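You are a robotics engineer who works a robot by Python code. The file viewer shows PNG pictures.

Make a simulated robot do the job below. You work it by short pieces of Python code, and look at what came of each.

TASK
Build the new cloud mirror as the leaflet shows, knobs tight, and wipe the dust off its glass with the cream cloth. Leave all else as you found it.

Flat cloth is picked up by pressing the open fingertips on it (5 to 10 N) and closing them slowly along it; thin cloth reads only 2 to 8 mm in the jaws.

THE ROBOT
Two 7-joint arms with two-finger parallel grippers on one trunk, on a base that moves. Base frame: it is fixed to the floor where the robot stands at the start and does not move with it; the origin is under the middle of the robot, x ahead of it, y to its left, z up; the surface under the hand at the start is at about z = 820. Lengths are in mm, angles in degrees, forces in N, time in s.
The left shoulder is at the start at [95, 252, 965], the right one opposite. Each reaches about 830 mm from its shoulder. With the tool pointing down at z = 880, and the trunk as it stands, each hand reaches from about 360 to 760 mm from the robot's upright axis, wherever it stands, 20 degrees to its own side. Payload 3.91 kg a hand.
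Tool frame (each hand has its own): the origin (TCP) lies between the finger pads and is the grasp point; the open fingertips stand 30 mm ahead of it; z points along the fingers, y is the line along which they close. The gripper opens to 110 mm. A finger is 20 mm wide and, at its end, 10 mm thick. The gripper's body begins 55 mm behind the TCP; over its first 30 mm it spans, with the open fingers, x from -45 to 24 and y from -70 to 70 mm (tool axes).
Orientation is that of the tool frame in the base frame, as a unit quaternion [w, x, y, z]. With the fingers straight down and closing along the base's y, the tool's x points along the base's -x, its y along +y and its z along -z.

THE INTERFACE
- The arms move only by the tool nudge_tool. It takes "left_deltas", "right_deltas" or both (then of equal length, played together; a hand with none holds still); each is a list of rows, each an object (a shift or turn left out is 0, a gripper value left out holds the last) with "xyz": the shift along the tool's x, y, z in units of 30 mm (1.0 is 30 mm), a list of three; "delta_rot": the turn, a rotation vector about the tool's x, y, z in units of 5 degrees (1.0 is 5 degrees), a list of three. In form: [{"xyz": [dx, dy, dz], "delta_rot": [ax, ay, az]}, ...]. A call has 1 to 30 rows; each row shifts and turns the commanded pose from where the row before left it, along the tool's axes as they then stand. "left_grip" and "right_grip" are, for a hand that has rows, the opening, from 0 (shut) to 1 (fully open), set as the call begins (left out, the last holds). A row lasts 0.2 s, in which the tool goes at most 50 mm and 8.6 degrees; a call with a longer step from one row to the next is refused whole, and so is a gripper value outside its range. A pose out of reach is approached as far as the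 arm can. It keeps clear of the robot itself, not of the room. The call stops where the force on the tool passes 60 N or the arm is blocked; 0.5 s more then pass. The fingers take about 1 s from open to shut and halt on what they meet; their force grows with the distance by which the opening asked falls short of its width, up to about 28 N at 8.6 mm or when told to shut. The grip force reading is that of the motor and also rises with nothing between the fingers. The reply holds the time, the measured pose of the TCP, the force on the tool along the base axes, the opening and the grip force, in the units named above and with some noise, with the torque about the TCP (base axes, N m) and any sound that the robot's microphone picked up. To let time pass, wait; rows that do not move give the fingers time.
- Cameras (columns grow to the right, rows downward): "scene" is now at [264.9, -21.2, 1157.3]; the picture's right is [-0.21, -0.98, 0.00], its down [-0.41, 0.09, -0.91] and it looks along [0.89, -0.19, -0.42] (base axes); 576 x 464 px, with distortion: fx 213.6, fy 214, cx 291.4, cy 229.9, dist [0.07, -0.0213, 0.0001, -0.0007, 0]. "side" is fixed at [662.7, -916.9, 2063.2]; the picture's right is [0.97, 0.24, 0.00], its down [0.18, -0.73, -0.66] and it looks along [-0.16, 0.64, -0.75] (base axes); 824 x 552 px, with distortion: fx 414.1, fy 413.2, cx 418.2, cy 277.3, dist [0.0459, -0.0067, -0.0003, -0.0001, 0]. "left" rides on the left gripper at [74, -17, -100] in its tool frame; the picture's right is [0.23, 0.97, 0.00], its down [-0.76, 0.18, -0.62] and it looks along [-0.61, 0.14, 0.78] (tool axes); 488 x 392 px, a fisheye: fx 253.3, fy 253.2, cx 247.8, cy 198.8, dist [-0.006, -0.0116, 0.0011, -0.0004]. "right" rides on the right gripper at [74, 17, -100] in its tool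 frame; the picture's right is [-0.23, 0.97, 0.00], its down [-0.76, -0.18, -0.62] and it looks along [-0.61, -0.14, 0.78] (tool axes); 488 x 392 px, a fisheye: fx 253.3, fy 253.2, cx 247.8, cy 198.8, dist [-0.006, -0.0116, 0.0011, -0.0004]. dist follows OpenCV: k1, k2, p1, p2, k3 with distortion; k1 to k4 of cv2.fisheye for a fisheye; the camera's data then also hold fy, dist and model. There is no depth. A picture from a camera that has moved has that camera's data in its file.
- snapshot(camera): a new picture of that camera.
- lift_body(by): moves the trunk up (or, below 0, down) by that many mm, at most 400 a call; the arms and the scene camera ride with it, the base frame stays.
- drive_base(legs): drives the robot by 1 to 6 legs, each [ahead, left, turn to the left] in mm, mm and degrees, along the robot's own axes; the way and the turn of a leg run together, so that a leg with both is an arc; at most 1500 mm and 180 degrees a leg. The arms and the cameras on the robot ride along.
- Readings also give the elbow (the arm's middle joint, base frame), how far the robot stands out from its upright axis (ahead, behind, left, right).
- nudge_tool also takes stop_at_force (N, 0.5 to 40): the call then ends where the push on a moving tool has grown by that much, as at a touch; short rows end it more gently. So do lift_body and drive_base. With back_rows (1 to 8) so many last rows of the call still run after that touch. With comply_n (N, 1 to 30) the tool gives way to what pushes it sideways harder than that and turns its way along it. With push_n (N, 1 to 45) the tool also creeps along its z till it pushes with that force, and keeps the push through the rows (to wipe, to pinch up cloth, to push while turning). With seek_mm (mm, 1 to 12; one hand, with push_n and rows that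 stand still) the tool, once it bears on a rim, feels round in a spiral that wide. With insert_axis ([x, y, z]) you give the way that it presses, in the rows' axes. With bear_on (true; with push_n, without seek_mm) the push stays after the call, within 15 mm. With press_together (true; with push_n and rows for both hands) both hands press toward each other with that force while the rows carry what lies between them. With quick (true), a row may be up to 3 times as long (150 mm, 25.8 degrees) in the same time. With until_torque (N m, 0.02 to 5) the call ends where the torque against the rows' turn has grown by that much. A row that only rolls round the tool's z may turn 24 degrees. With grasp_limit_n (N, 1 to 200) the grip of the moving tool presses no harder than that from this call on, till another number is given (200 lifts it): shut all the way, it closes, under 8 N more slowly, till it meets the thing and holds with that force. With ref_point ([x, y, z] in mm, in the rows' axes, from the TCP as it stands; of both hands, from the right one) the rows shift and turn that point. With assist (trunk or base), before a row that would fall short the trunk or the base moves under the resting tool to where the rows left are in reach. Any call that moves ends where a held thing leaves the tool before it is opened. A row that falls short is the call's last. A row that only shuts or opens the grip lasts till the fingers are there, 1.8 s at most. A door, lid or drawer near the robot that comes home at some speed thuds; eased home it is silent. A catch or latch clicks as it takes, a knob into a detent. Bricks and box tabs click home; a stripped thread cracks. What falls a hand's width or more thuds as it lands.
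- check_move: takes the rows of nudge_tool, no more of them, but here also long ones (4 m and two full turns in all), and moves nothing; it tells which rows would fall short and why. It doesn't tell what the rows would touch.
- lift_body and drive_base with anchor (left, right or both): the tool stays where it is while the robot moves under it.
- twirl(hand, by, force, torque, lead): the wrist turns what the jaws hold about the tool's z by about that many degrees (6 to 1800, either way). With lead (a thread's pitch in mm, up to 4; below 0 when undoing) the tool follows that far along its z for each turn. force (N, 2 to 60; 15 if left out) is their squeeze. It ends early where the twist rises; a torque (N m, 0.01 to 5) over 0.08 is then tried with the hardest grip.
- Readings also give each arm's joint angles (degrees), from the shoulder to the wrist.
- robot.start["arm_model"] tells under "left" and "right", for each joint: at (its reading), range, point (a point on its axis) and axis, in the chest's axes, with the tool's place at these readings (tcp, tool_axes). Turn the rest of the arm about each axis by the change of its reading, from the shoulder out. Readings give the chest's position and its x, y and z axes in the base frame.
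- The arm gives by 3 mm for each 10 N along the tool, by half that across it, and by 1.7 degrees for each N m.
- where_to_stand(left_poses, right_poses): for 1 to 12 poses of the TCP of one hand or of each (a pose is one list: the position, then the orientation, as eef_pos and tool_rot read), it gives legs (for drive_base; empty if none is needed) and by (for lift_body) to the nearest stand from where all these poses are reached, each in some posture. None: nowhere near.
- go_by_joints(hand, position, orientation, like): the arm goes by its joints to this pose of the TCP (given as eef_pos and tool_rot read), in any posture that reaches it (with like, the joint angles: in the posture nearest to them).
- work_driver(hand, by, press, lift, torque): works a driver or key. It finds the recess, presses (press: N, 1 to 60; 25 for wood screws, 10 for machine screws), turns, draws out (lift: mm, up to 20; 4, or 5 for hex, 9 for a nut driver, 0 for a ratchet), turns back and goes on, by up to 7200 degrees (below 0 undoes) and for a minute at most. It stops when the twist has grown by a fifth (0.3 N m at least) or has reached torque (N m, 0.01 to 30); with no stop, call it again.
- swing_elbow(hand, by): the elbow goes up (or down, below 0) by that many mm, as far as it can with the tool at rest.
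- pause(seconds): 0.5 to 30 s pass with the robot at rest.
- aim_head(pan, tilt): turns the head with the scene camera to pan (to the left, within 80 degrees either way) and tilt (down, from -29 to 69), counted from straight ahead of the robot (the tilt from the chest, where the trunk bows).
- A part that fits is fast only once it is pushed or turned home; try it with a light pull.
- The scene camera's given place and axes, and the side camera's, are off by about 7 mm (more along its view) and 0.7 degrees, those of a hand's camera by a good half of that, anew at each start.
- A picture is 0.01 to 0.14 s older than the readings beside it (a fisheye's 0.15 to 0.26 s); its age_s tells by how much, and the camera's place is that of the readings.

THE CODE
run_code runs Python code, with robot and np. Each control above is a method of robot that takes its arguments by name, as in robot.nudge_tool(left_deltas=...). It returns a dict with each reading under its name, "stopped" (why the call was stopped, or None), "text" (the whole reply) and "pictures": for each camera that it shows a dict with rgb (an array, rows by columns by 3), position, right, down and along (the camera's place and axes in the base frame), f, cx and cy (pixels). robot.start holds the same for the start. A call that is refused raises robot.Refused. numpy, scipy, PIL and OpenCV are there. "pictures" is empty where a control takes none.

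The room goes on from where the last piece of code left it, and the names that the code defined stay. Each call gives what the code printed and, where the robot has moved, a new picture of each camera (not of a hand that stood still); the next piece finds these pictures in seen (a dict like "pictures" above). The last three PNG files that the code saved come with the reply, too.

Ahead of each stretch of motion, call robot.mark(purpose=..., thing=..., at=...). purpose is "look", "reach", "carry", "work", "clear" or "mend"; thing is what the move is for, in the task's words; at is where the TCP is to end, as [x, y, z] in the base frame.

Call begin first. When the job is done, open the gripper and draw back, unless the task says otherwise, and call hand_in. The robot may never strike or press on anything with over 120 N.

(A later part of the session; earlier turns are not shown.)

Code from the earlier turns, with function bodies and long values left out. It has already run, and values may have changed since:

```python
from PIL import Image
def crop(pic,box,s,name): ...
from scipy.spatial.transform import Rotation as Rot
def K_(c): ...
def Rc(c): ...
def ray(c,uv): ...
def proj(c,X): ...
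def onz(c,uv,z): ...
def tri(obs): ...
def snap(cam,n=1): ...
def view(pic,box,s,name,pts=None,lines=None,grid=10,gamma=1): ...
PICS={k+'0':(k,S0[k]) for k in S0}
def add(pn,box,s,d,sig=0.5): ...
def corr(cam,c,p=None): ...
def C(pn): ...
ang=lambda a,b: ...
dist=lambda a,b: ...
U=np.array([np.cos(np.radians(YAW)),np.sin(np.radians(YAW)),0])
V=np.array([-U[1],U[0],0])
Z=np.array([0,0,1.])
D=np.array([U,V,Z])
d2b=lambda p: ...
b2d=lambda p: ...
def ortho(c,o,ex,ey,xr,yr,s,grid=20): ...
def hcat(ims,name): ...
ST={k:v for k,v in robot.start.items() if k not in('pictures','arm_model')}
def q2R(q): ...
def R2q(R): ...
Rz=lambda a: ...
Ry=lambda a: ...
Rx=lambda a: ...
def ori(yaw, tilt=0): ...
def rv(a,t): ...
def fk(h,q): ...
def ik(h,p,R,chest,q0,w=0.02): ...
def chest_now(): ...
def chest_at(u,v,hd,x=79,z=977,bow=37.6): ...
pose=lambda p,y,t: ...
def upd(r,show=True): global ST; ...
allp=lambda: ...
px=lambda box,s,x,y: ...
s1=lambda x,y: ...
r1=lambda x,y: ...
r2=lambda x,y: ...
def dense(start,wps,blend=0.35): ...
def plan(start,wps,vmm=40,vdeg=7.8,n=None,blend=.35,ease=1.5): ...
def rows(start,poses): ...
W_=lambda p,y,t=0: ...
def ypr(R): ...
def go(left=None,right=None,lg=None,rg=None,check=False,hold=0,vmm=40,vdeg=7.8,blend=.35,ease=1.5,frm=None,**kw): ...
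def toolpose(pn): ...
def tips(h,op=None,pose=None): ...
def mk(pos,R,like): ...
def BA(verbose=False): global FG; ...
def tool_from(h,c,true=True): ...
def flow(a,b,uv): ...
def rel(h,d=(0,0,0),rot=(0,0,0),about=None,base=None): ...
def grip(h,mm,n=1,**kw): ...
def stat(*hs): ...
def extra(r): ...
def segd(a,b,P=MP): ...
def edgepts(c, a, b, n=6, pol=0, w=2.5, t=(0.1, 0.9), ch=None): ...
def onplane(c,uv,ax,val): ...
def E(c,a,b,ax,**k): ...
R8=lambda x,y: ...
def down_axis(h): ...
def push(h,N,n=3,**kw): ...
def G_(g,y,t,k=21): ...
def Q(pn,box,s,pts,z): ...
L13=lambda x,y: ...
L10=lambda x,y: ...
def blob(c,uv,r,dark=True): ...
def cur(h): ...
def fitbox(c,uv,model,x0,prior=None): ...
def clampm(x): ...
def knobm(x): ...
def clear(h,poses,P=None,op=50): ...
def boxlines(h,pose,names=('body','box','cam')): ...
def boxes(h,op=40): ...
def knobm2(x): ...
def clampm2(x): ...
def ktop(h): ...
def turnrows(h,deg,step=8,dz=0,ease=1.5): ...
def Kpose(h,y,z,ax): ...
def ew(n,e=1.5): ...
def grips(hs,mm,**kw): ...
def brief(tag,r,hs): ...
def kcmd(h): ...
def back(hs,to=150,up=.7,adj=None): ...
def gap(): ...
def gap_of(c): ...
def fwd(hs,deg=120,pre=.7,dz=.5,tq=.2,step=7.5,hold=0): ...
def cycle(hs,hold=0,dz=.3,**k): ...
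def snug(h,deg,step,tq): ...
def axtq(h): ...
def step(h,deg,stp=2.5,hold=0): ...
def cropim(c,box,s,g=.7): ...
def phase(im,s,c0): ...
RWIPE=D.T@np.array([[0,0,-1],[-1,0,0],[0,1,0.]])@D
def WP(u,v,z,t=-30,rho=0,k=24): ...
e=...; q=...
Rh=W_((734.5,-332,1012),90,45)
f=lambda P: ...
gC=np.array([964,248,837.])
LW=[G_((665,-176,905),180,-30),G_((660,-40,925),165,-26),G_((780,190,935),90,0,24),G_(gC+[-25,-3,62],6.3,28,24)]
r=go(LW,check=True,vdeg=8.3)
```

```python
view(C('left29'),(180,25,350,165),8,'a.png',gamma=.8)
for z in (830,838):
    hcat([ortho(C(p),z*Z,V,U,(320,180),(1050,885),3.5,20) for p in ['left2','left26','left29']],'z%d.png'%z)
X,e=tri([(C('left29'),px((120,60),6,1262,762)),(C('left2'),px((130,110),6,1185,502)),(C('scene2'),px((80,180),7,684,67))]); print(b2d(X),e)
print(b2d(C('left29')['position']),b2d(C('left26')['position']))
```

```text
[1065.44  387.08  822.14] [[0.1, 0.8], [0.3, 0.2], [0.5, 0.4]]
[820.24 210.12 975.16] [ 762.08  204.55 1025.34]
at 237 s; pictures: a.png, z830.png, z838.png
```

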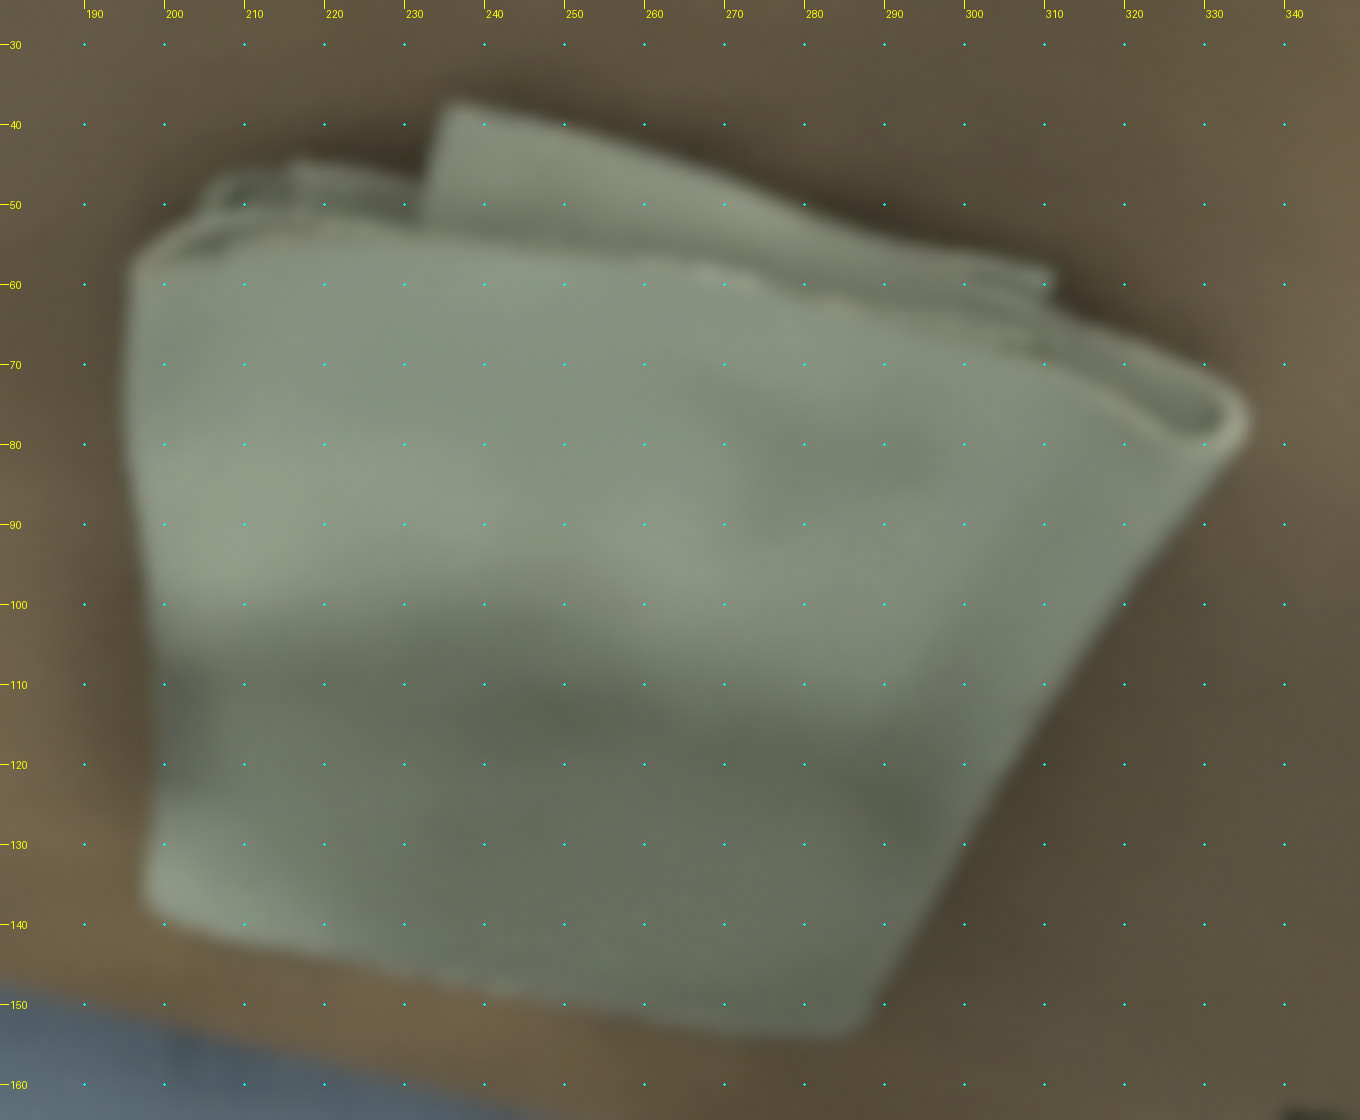

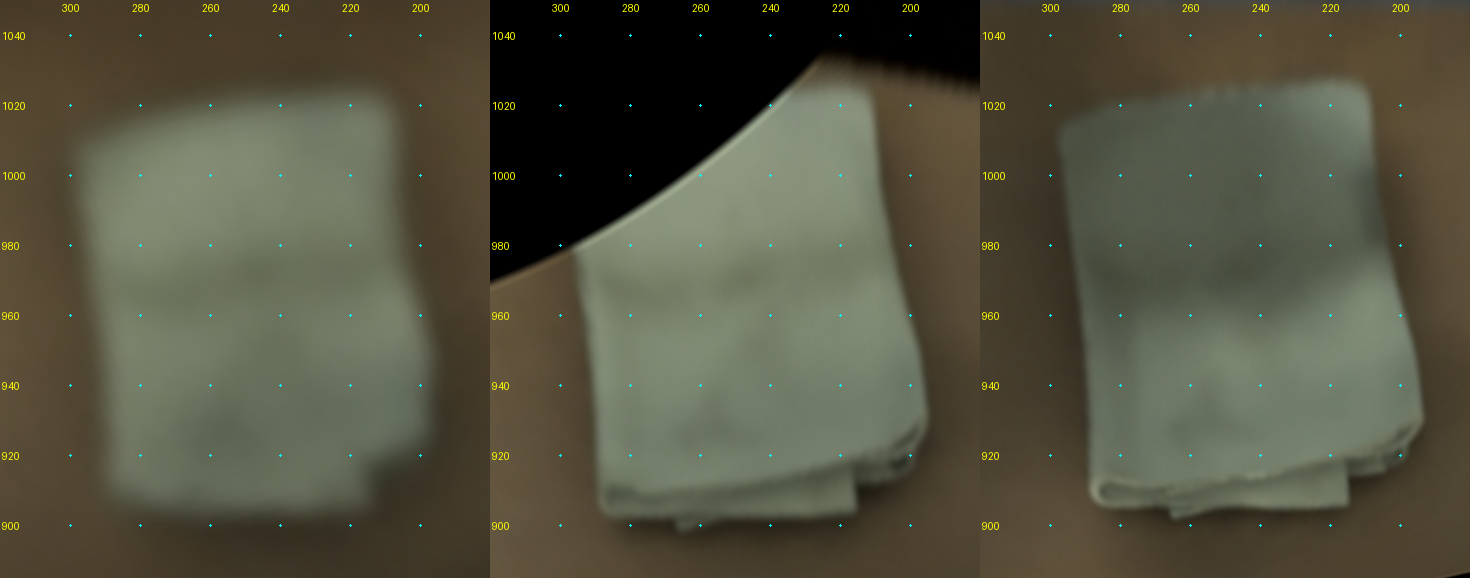

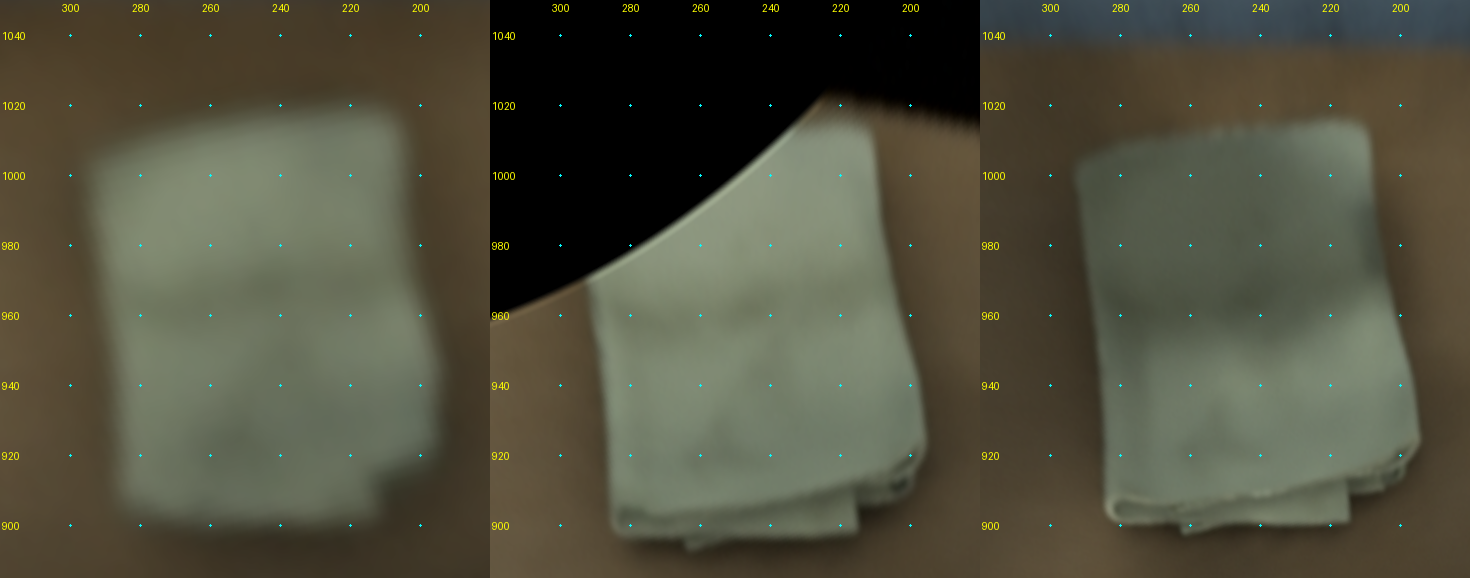

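```python
gC=np.array([966,246.8,832.5])
go([G_(gC+[-4,0,30],7,28,24),G_(gC+[0,0,8],7,28,24)],vmm=16)
b0=cur('left'); g=b2d(b0[0]+24*b0[1][:,2]); print(g)
Ps=plan(b0,[G_((966,246.8,g[2]-3),7,28,24),G_((966,246.8,827),7,28,24)],1.6,2,blend=.05,ease=0); Ps.append(rel('left',(0,0,2.5),base=Ps[-1]))
r=upd(robot.nudge_tool(left_deltas=rows(b0,Ps),stop_at_force=3,back_rows=1),False); extra(r); stat('left')
b0=cur('left'); print(b2d(b0[0]+24*b0[1][:,2])); print(r['text'][-500:])
```

```text
5 rows t 238.5 stopped: None {"left joints allow a turn about the tool's z of": [40.0, -320.0]}
left uvz [956.9 245.4 862.2] (read [956.  245.6 861.2] ) ypr [ 6.94 27.87 -0.19] F [ 1.1 -0.3 -1. ] T [ 0.   -0.01  0.02] open 109.6 0.1 q [  89.   29. -109.   55. -107.   42. -133.] elbow [ 608.  330. 1165.]
[968.05 246.73 840.98]
t 241.5 stopped: None {"left joints allow a turn about the tool's z of": [40.0, -320.0], 'a touch in row 10; it went on from row 11': ''}
left uvz [953.4 245.7 853.3] (read [952.4 245.7 853.2] ) ypr [ 6.85 27.89 -0.12] F [-0.2 -0.5 -0.6] T [-0.    0.01 -0.01] open 109.6 0.0 q [  88.   29. -109.   54. -108.   41. -132.] elbow [ 607.  330. 1161.]
[964.55 246.94 832.06]
.0
right_joint angles: [55.8, 67.0, -45.6, 91.1, 116.9, -78.5, -76.8]
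right_elbow: [234.0, -711.3, 1146.4]
left joints allow a turn about the tool's z of: [40.0, -320.0]
a touch in row 10; it went on from row 11
trunk travel left (down, up): [-494.0, 20.0]
robot x, y, heading: [261.6, -144.7, -17.1]
stands out: [691.0, 280.0, 461.0, 620.0]
chest position: [263.1, -143.7, 1245.7]
chest axes: [[0.9344, -0.289, -0.2081], [0.2955, 0.9553, 0.0], [0.1988, -0.0615, 0.9781]]
head pan, tilt: [-0.1, 50.1]
at 242 s; pictures: scene, left, side
```

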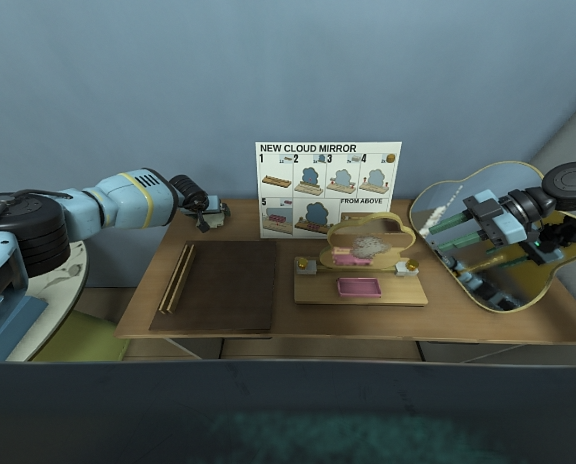

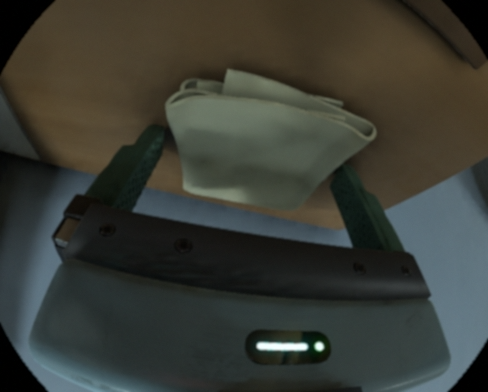

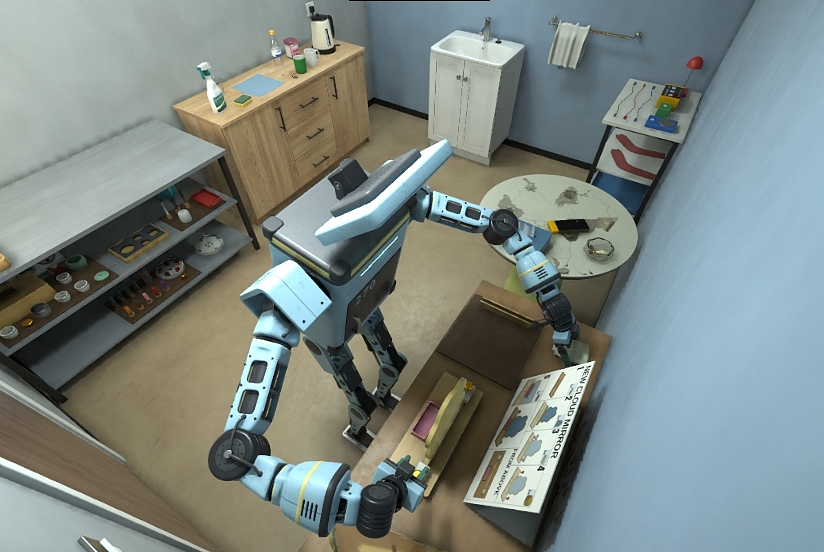

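```python
stat('left','right')
print(RWIPE)
```

```text
left uvz [953.4 245.7 853.3] (read [952.4 245.7 853.2] ) ypr [ 6.85 27.89 -0.12] F [-0.2 -0.5 -0.6] T [-0.    0.01 -0.01] open 109.6 0.0 q [  88.   29. -109.   54. -108.   41. -132.] elbow [ 607.  330. 1161.]
right uvz [ 734.7 -409.4 1009.7] (read [ 734.9 -409.  1009.2] ) ypr [89.99 44.77  0.02] F [ 0.5 -0.9  0.3] T [ 0.03  0.04 -0.01] open 39.9 0.0 q [ 56.  67. -46.  91. 117. -78. -77.] elbow [ 436. -609. 1146.]
[[-0.29  0.09 -0.95]
 [-0.91  0.29  0.3 ]
 [ 0.3   0.95  0.  ]]
at 242 s; pictures: none, as the robot has not moved
```

```python
for cam in ['left','scene','side']:
    PICS[cam+'30']=(cam,snap(cam,4))
GC=cur('left'); QGC=list(ST['left_joints']) if 'left_joints' in ST else None
print([k for k in ST])
view(C('left30'),(0,0,488,392),2,'a.png',grid=0)
view(C('scene30'),(0,0,576,464),2,'b.png',grid=0)
view(C('side30'),(200,100,700,450),2,'c.png',grid=0)
```

```text
['stopped', 'text', 'time', 'left_eef_pos', 'left_tool_rot', 'left_force', 'left_torque', 'left_opening', 'left_grasp_force', 'left_joint angles', 'left_elbow', 'right_eef_pos', 'right_tool_rot', 'right_force', 'right_torque', 'right_opening', 'right_grasp_force', 'right_joint angles', 'right_elbow', 'trunk travel left (down, up)', 'robot x, y, heading', 'stands out', 'chest position', 'chest axes', 'head pan, tilt', "left joints allow a turn about the tool's z of", "right joints allow a turn about the tool's z of", 'left_mean force', 'right_mean force', 'left hand out of reach, approached as far as the arm can', 'stopped in row 10 (left hand)', 'stopped in row 14 (left hand)', 'stopped in row 15 (right hand)', 'stopped in row 6 (left hand)', 'stopped in row 6 (right hand)', 'stopped in row 3 (left hand)', 'stopped in row 9 (left hand)', 'a touch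 in row 10; it went on from row 11']
at 242 s; pictures: a.png, b.png, c.png
```

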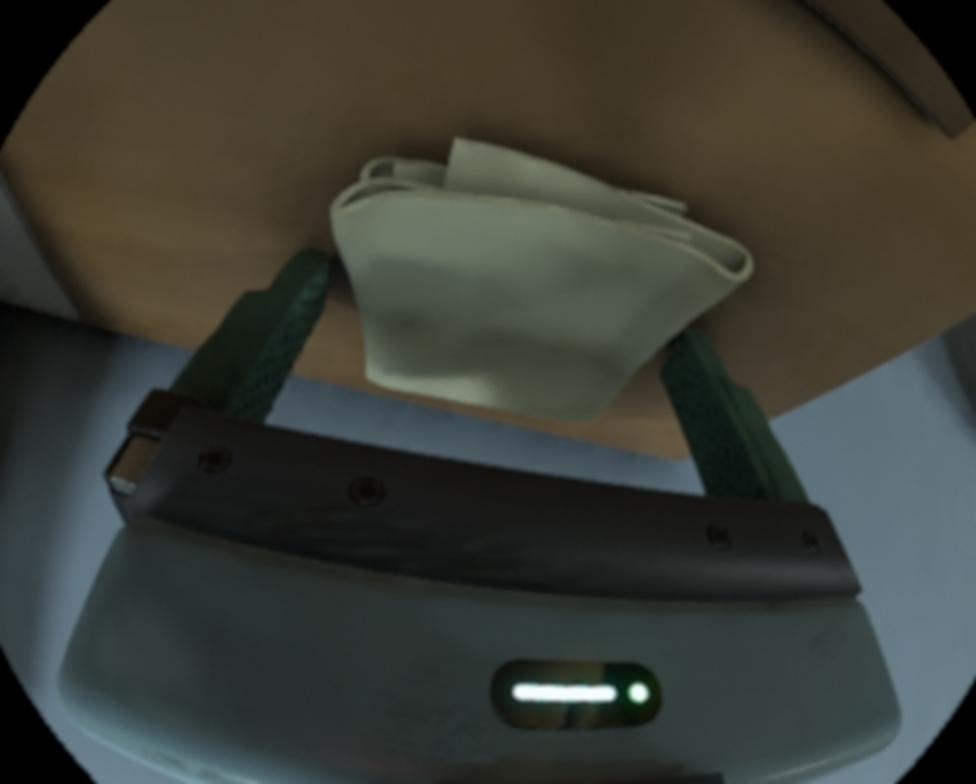

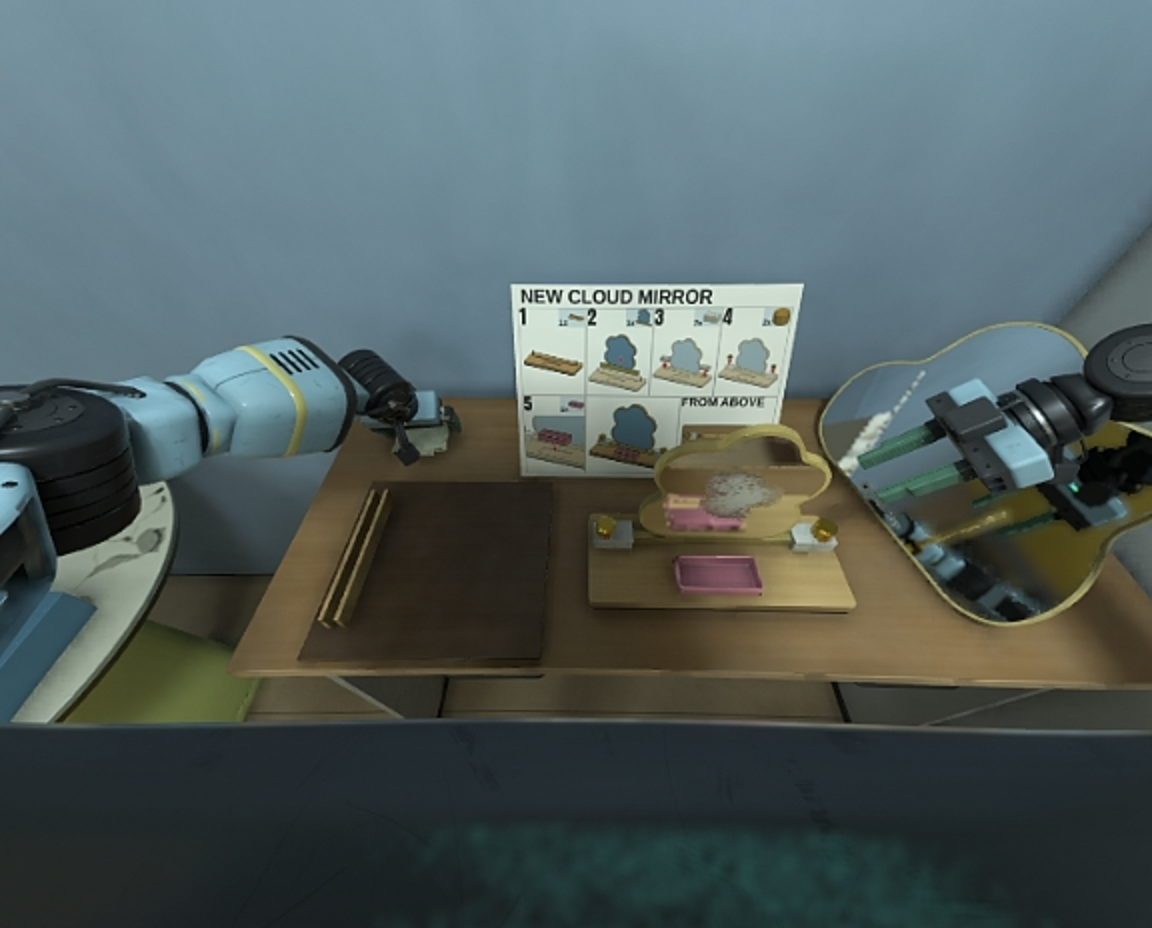

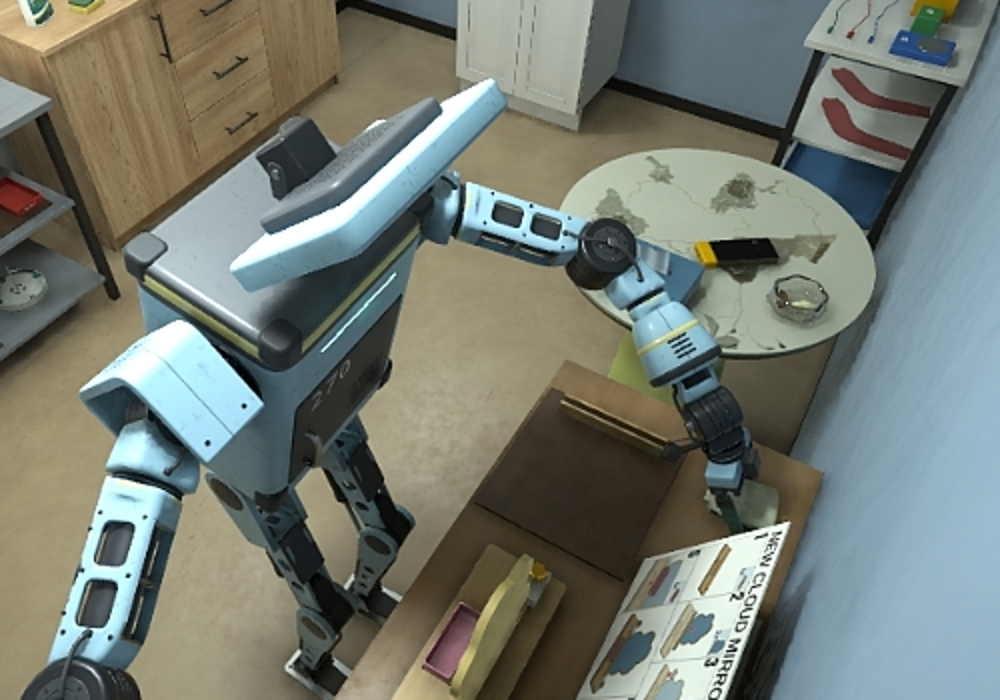

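```python
QGC=list(ST['left_joint angles'])
r=grip('left',74,n=1,grasp_limit_n=200)
print(r['text'])
```

```text
t 242.3 stopped: None {'left_mean force': [0.01, 0.46, 0.18], 'right_mean force': [-0.13, -0.03, 0.08], "left joints allow a turn about the tool's z of": [40.0, -320.0]}
left uvz [952.6 245.6 853.7] (read [952.4 245.7 853.4] ) ypr [ 7.38 27.91 -0.02] F [ 0.2 -0.4 -0.6] T [ 0.04 -0.03 -0.01] open 74.0 0.1 q [  89.   29. -109.   54. -108.   41. -132.] elbow [ 607.  330. 1161.]
time: 242.3
left_eef_pos: [982.3, -50.4, 853.4]
left_tool_rot: [0.241, 0.085, 0.967, -0.021]
left_force: [0.1, -0.5, -0.6]
left_mean force: [0.15, 0.44, 0.18]
left_torque: [0.03, -0.04, -0.01]
left_opening: 74.0
left_grasp_force: 0.1
left_joint angles: [88.6, 28.7, -109.0, 54.3, -107.8, 41.0, -131.8]
left_elbow: [678.1, 133.7, 1161.3]
right_eef_pos: [579.0, -610.2, 1009.1]
right_tool_rot: [0.307, -0.547, 0.745, 0.226]
right_force: [0.1, -0.4, -0.1]
right_mean force: [-0.13, 0.01, 0.08]
right_torque: [0.01, 0.0, -0.01]
right_opening: 39.9
right_grasp_force: 0.0
right_joint angles: [55.8, 67.0, -45.6, 91.1, 116.9, -78.5, -76.8]
right_elbow: [234.0, -711.3, 1146.4]
left joints allow a turn about the tool's z of: [40.0, -320.0]
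trunk travel left (down, up): [-494.0, 20.0]
robot x, y, heading: [261.6, -144.7, -17.1]
stands out: [689.0, 280.0, 460.0, 620.0]
chest position: [263.1, -143.7, 1245.7]
chest axes: [[0.9344, -0.289, -0.2081], [0.2955, 0.9553, 0.0], [0.1988, -0.0615, 0.9781]]
head pan, tilt: [-0.1, 50.1]
at 242 s; pictures: scene, left, side
```

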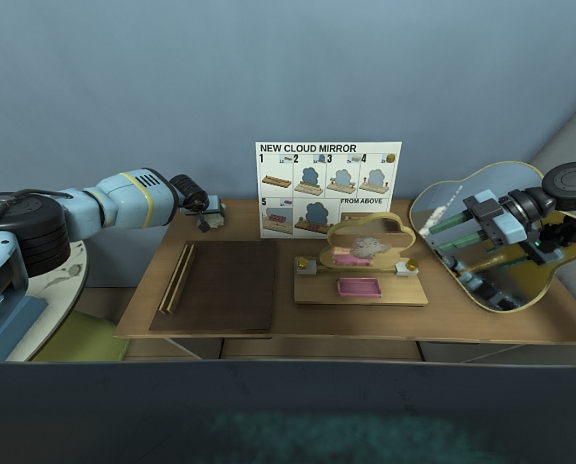

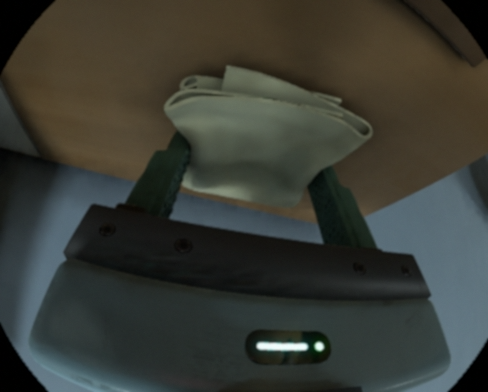

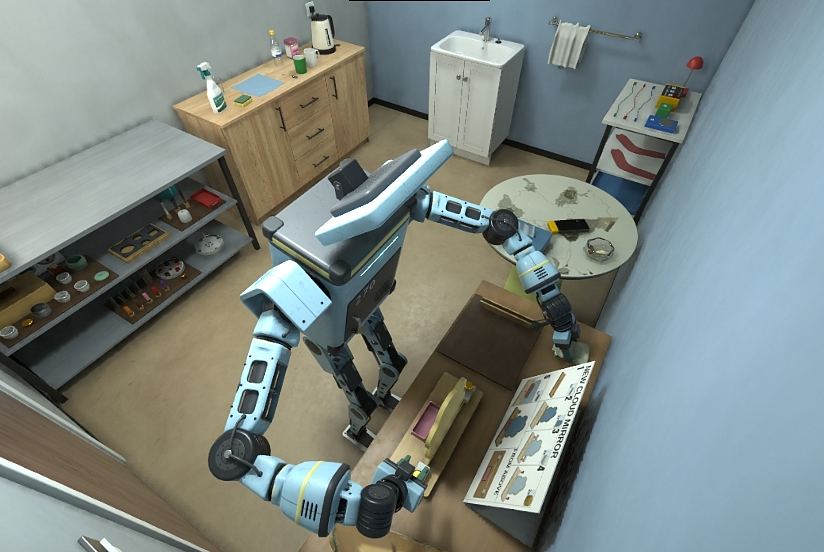

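```python
for cam in ['left','scene','side']:
    PICS[cam+'31']=(cam,snap(cam,4))
view(C('left30'),(120,40,400,260),3.5,'a.png',grid=0,gamma=.7)
view(C('left31'),(120,40,400,260),3.5,'b.png',grid=0,gamma=.7)
view(C('side31'),(530,310,620,390),10,'c.png',grid=0)
```

```text
at 242 s; pictures: a.png, b.png, c.png
```

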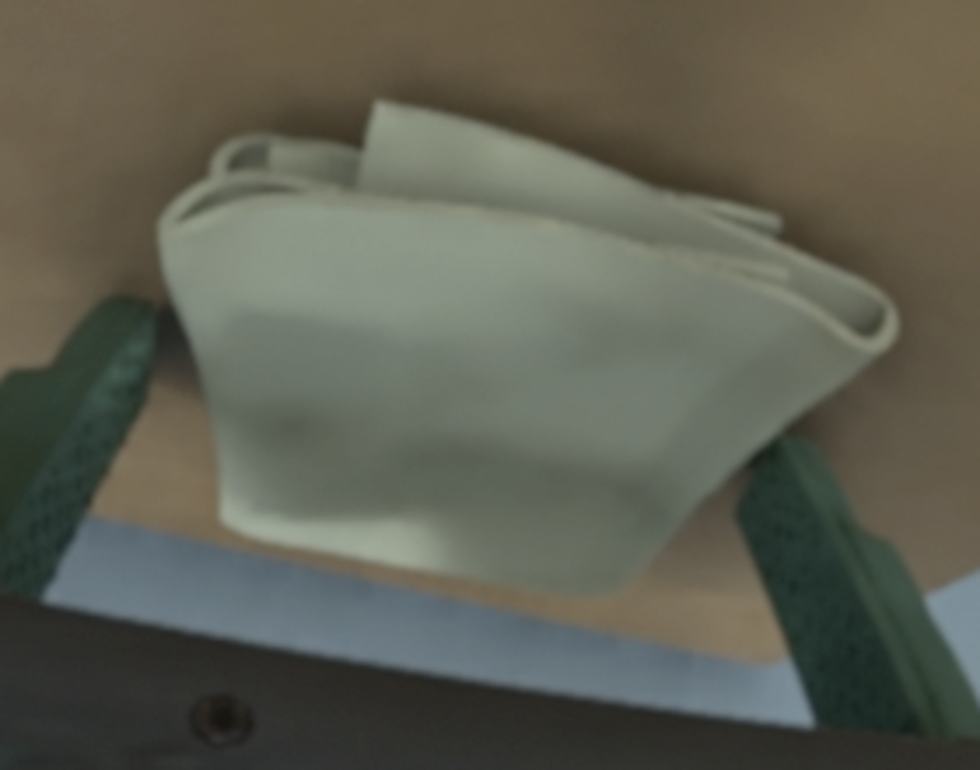

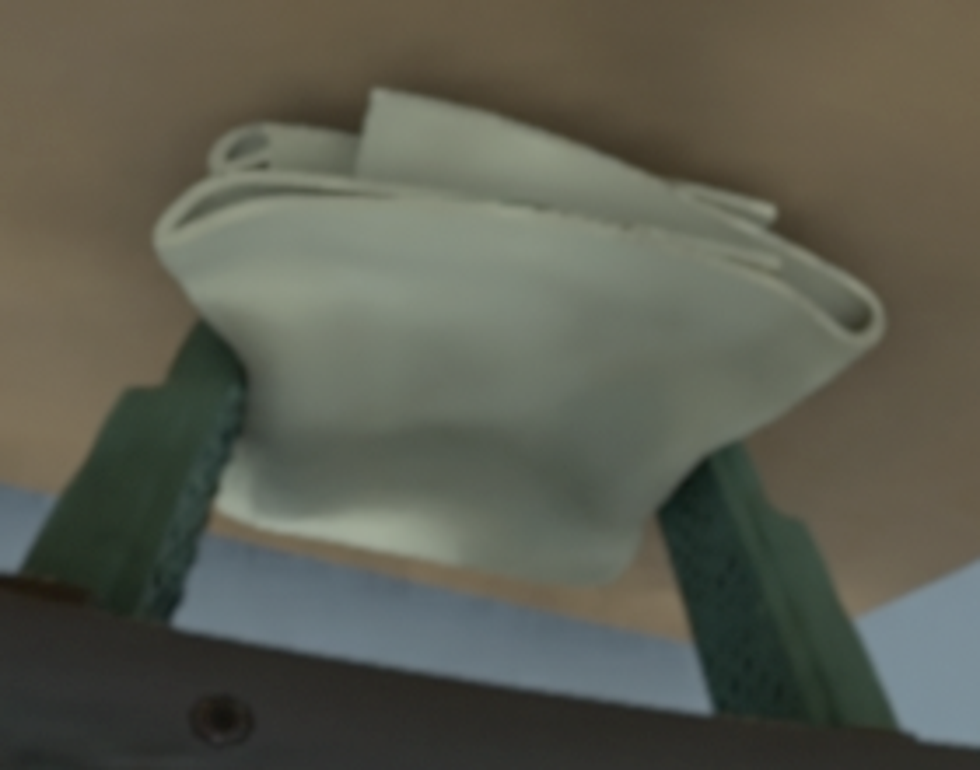

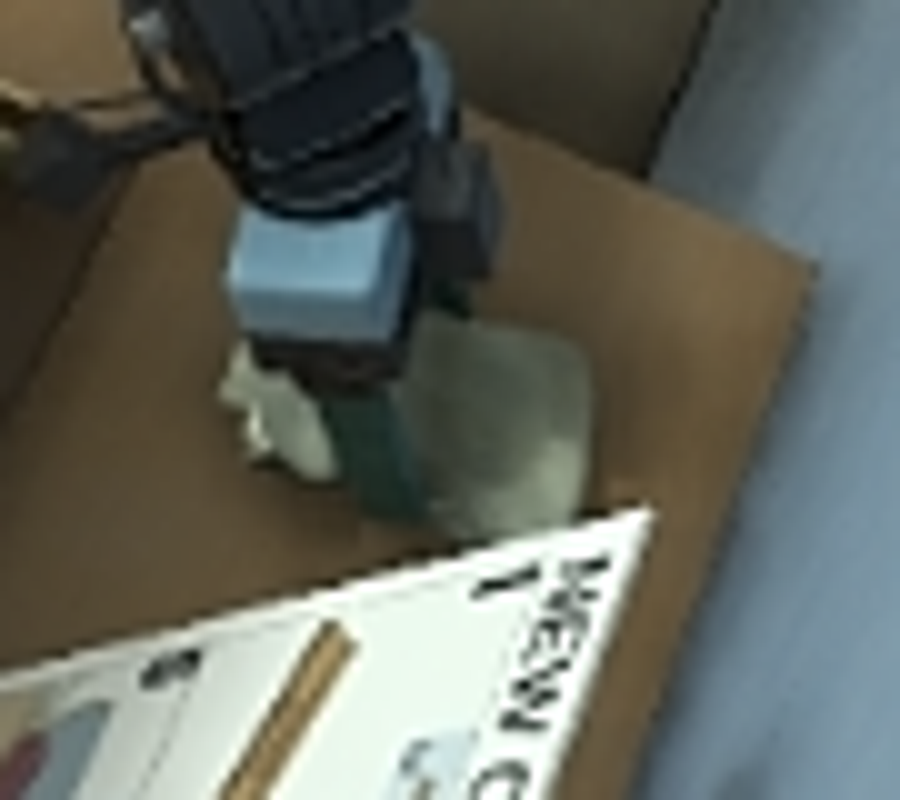

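```python
def crop(n,box,s,g=1):
    rgb=PICS[n][1]['rgb']; rgb=(255*(rgb/255.)**g).astype(np.uint8)
    im=Image.fromarray(rgb).crop(box); return im.resize((int(im.width*s),int(im.height*s)),Image.BICUBIC)
def cat(ims,name):
    W=sum(i.width for i in ims);H=max(i.height for i in ims);o=Image.new('RGB',(W,H));x=0
    for i in ims:o.paste(i,(x,0));x+=i.width
    o.save(name)
cat([crop(n,(540,325,605,380),9,.8) for n in ['side0','side30','side31']],'a.png')
cat([crop(n,(180,190,240,240),11,.8) for n in ['scene30','scene31']],'b.png')
a=PICS['left30'][1]['rgb'].astype(float);b=PICS['left31'][1]['rgb'].astype(float)
o=np.dstack([a.mean(2),b.mean(2),b.mean(2)]); o=(255*(o/160).clip(0,1)).astype(np.uint8)
Image.fromarray(o).crop((120,40,400,260)).resize((1120,880),Image.BICUBIC).save('c.png')
```

```text
at 242 s; pictures: a.png, b.png, c.png
```

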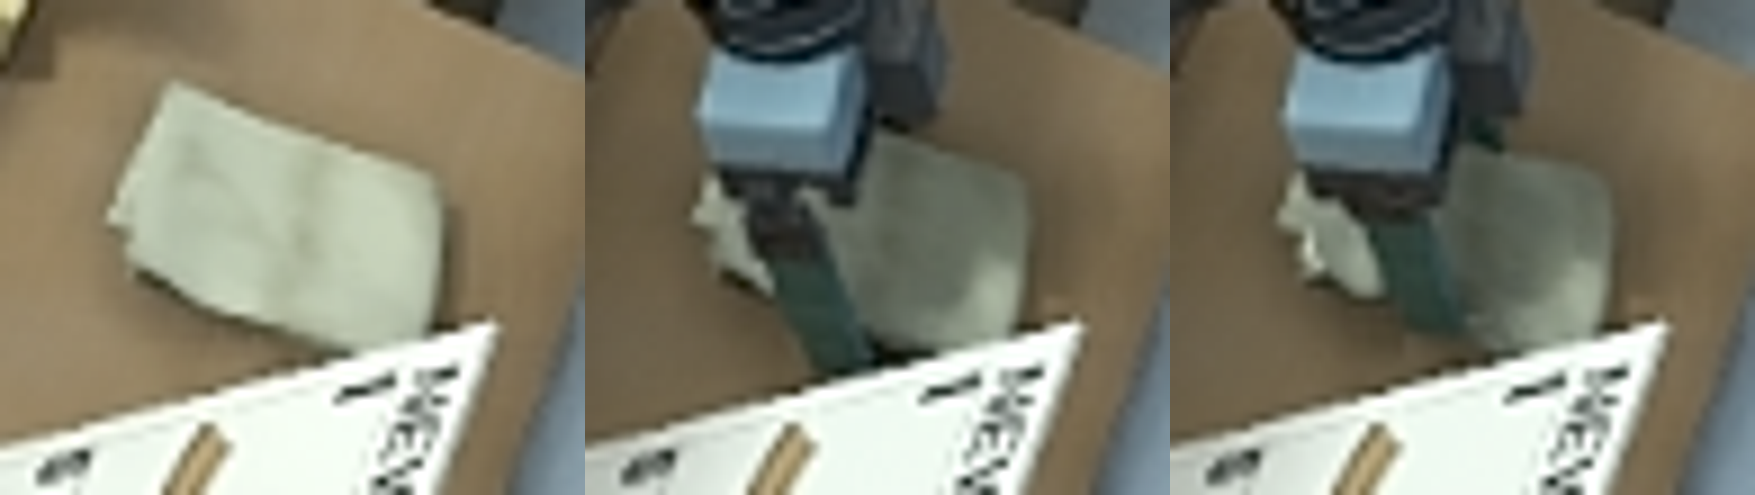

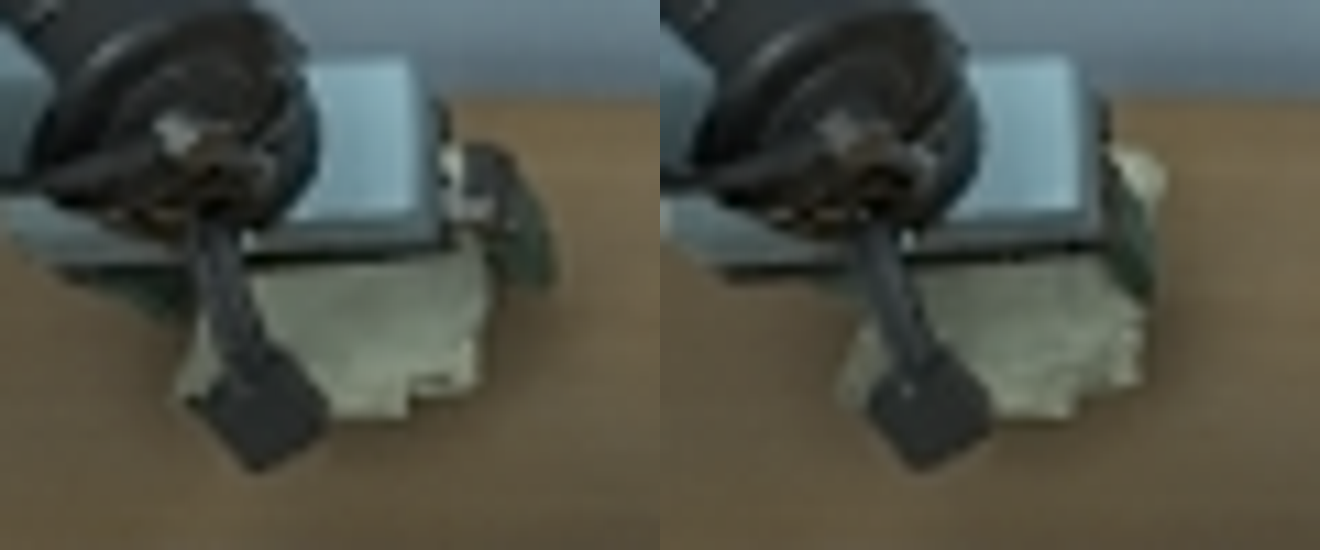

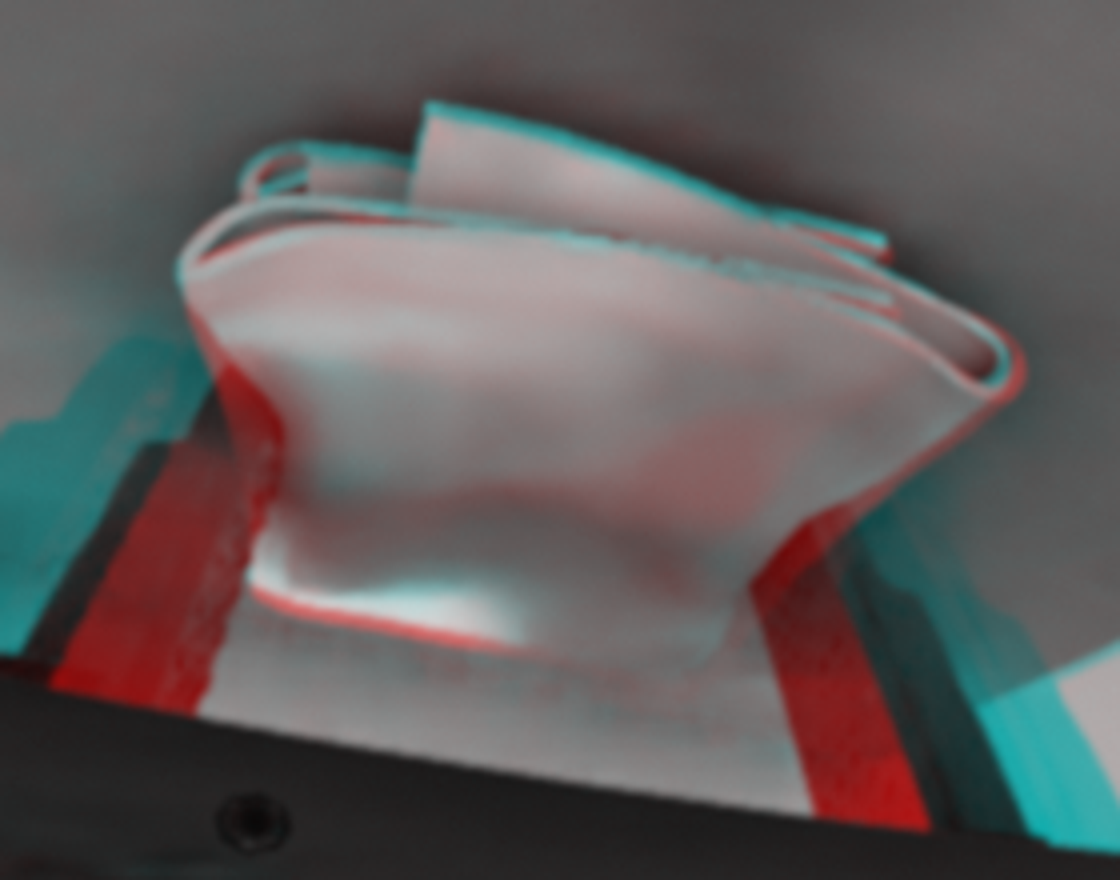

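```python
r=grip('left',40,n=2)
for cam in ['left','scene','side']:
    PICS[cam+'32']=(cam,snap(cam,4))
view(C('left32'),(120,40,400,260),3.5,'b.png',grid=0,gamma=.7)
cat([crop(n,(540,325,605,380),9,.8) for n in ['side30','side31','side32']],'a.png')
```

```text
t 243.7 stopped: None {'left_mean force': [0.03, 0.01, 0.66], 'right_mean force': [-0.04, -0.11, -0.07], "left joints allow a turn about the tool's z of": [40.0, -320.0]}
left uvz [952.6 245.3 853.9] (read [952.4 245.3 853.6] ) ypr [ 7.36 27.95  0.01] F [0.5 0.6 1.7] T [0.   0.   0.03] open 37.7 0.9 q [  89.   29. -109.   54. -108.   41. -132.] elbow [ 607.  330. 1161.]
at 244 s; pictures: scene, left, side, b.png, a.png
```

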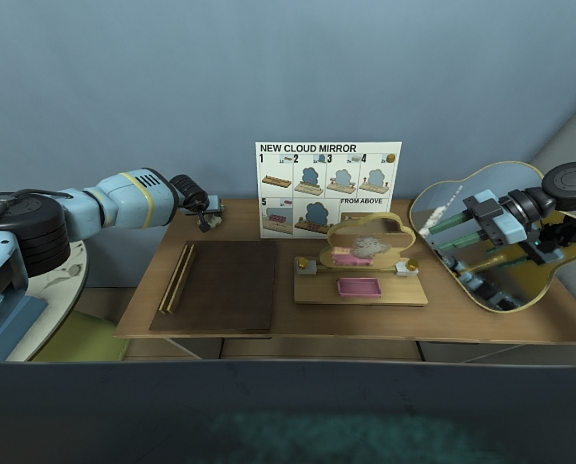

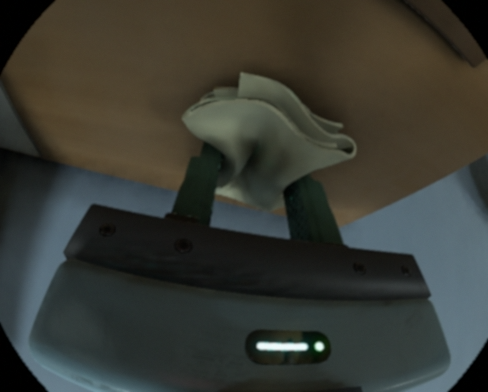

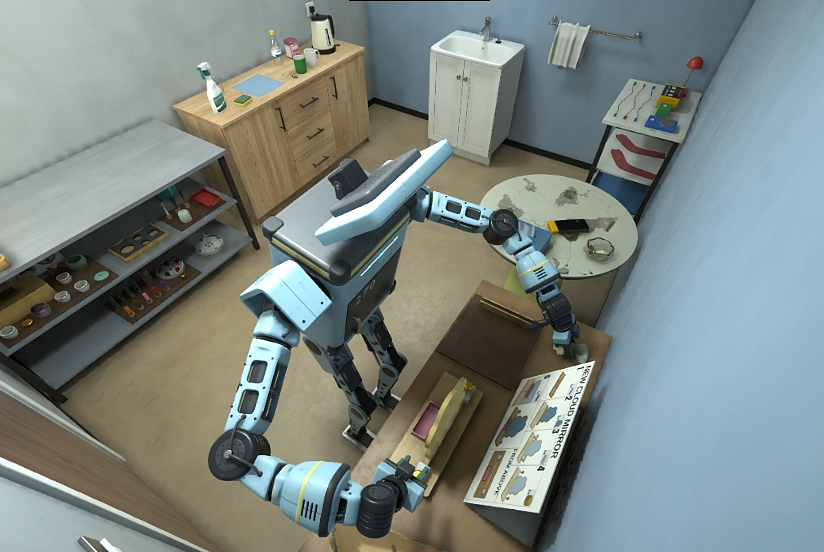

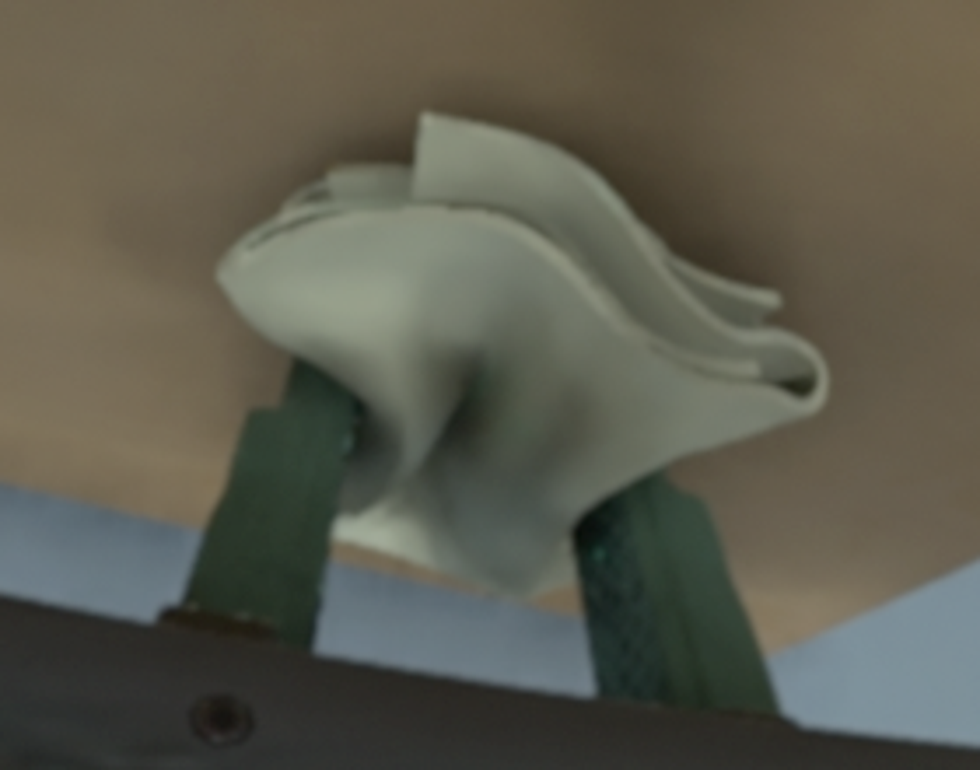

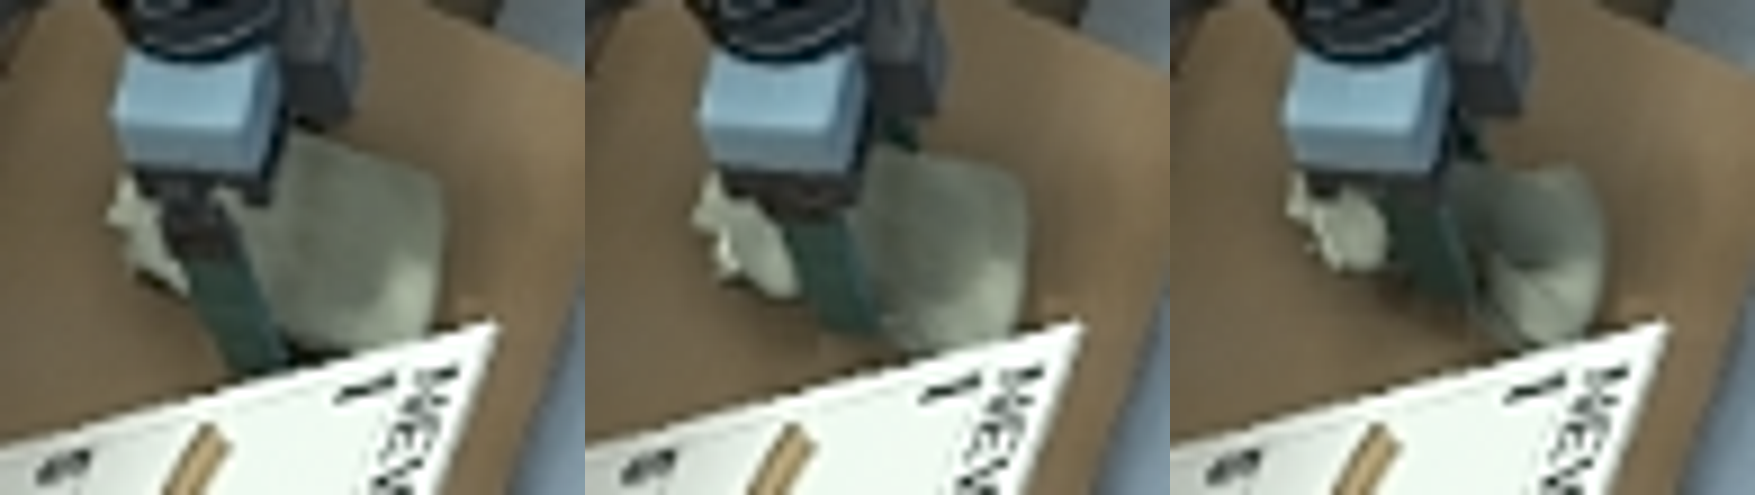

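```python
r=grip('left',0,n=2)
for cam in ['left','scene','side']:
    PICS[cam+'33']=(cam,snap(cam,4))
view(C('left33'),(120,40,400,260),3.5,'b.png',grid=0,gamma=.7)
cat([crop(n,(540,325,605,380),9,.8) for n in ['side30','side32','side33']],'a.png')
```

```text
t 245.1 stopped: None {'left_mean force': [-0.28, -0.0, 2.82], 'right_mean force': [0.04, 0.1, -0.38], "left joints allow a turn about the tool's z of": [40.0, -320.0]}
left uvz [952.7 245.2 856.4] (read [952.  246.3 855.6] ) ypr [ 7.16 28.47 -0.34] F [-0.4 -1.1  4.3] T [-0.02 -0.06  0.05] open 13.9 26.7 q [  89.   29. -109.   55. -108.   40. -131.] elbow [ 606.  331. 1163.]
at 245 s; pictures: scene, left, side, b.png, a.png
```

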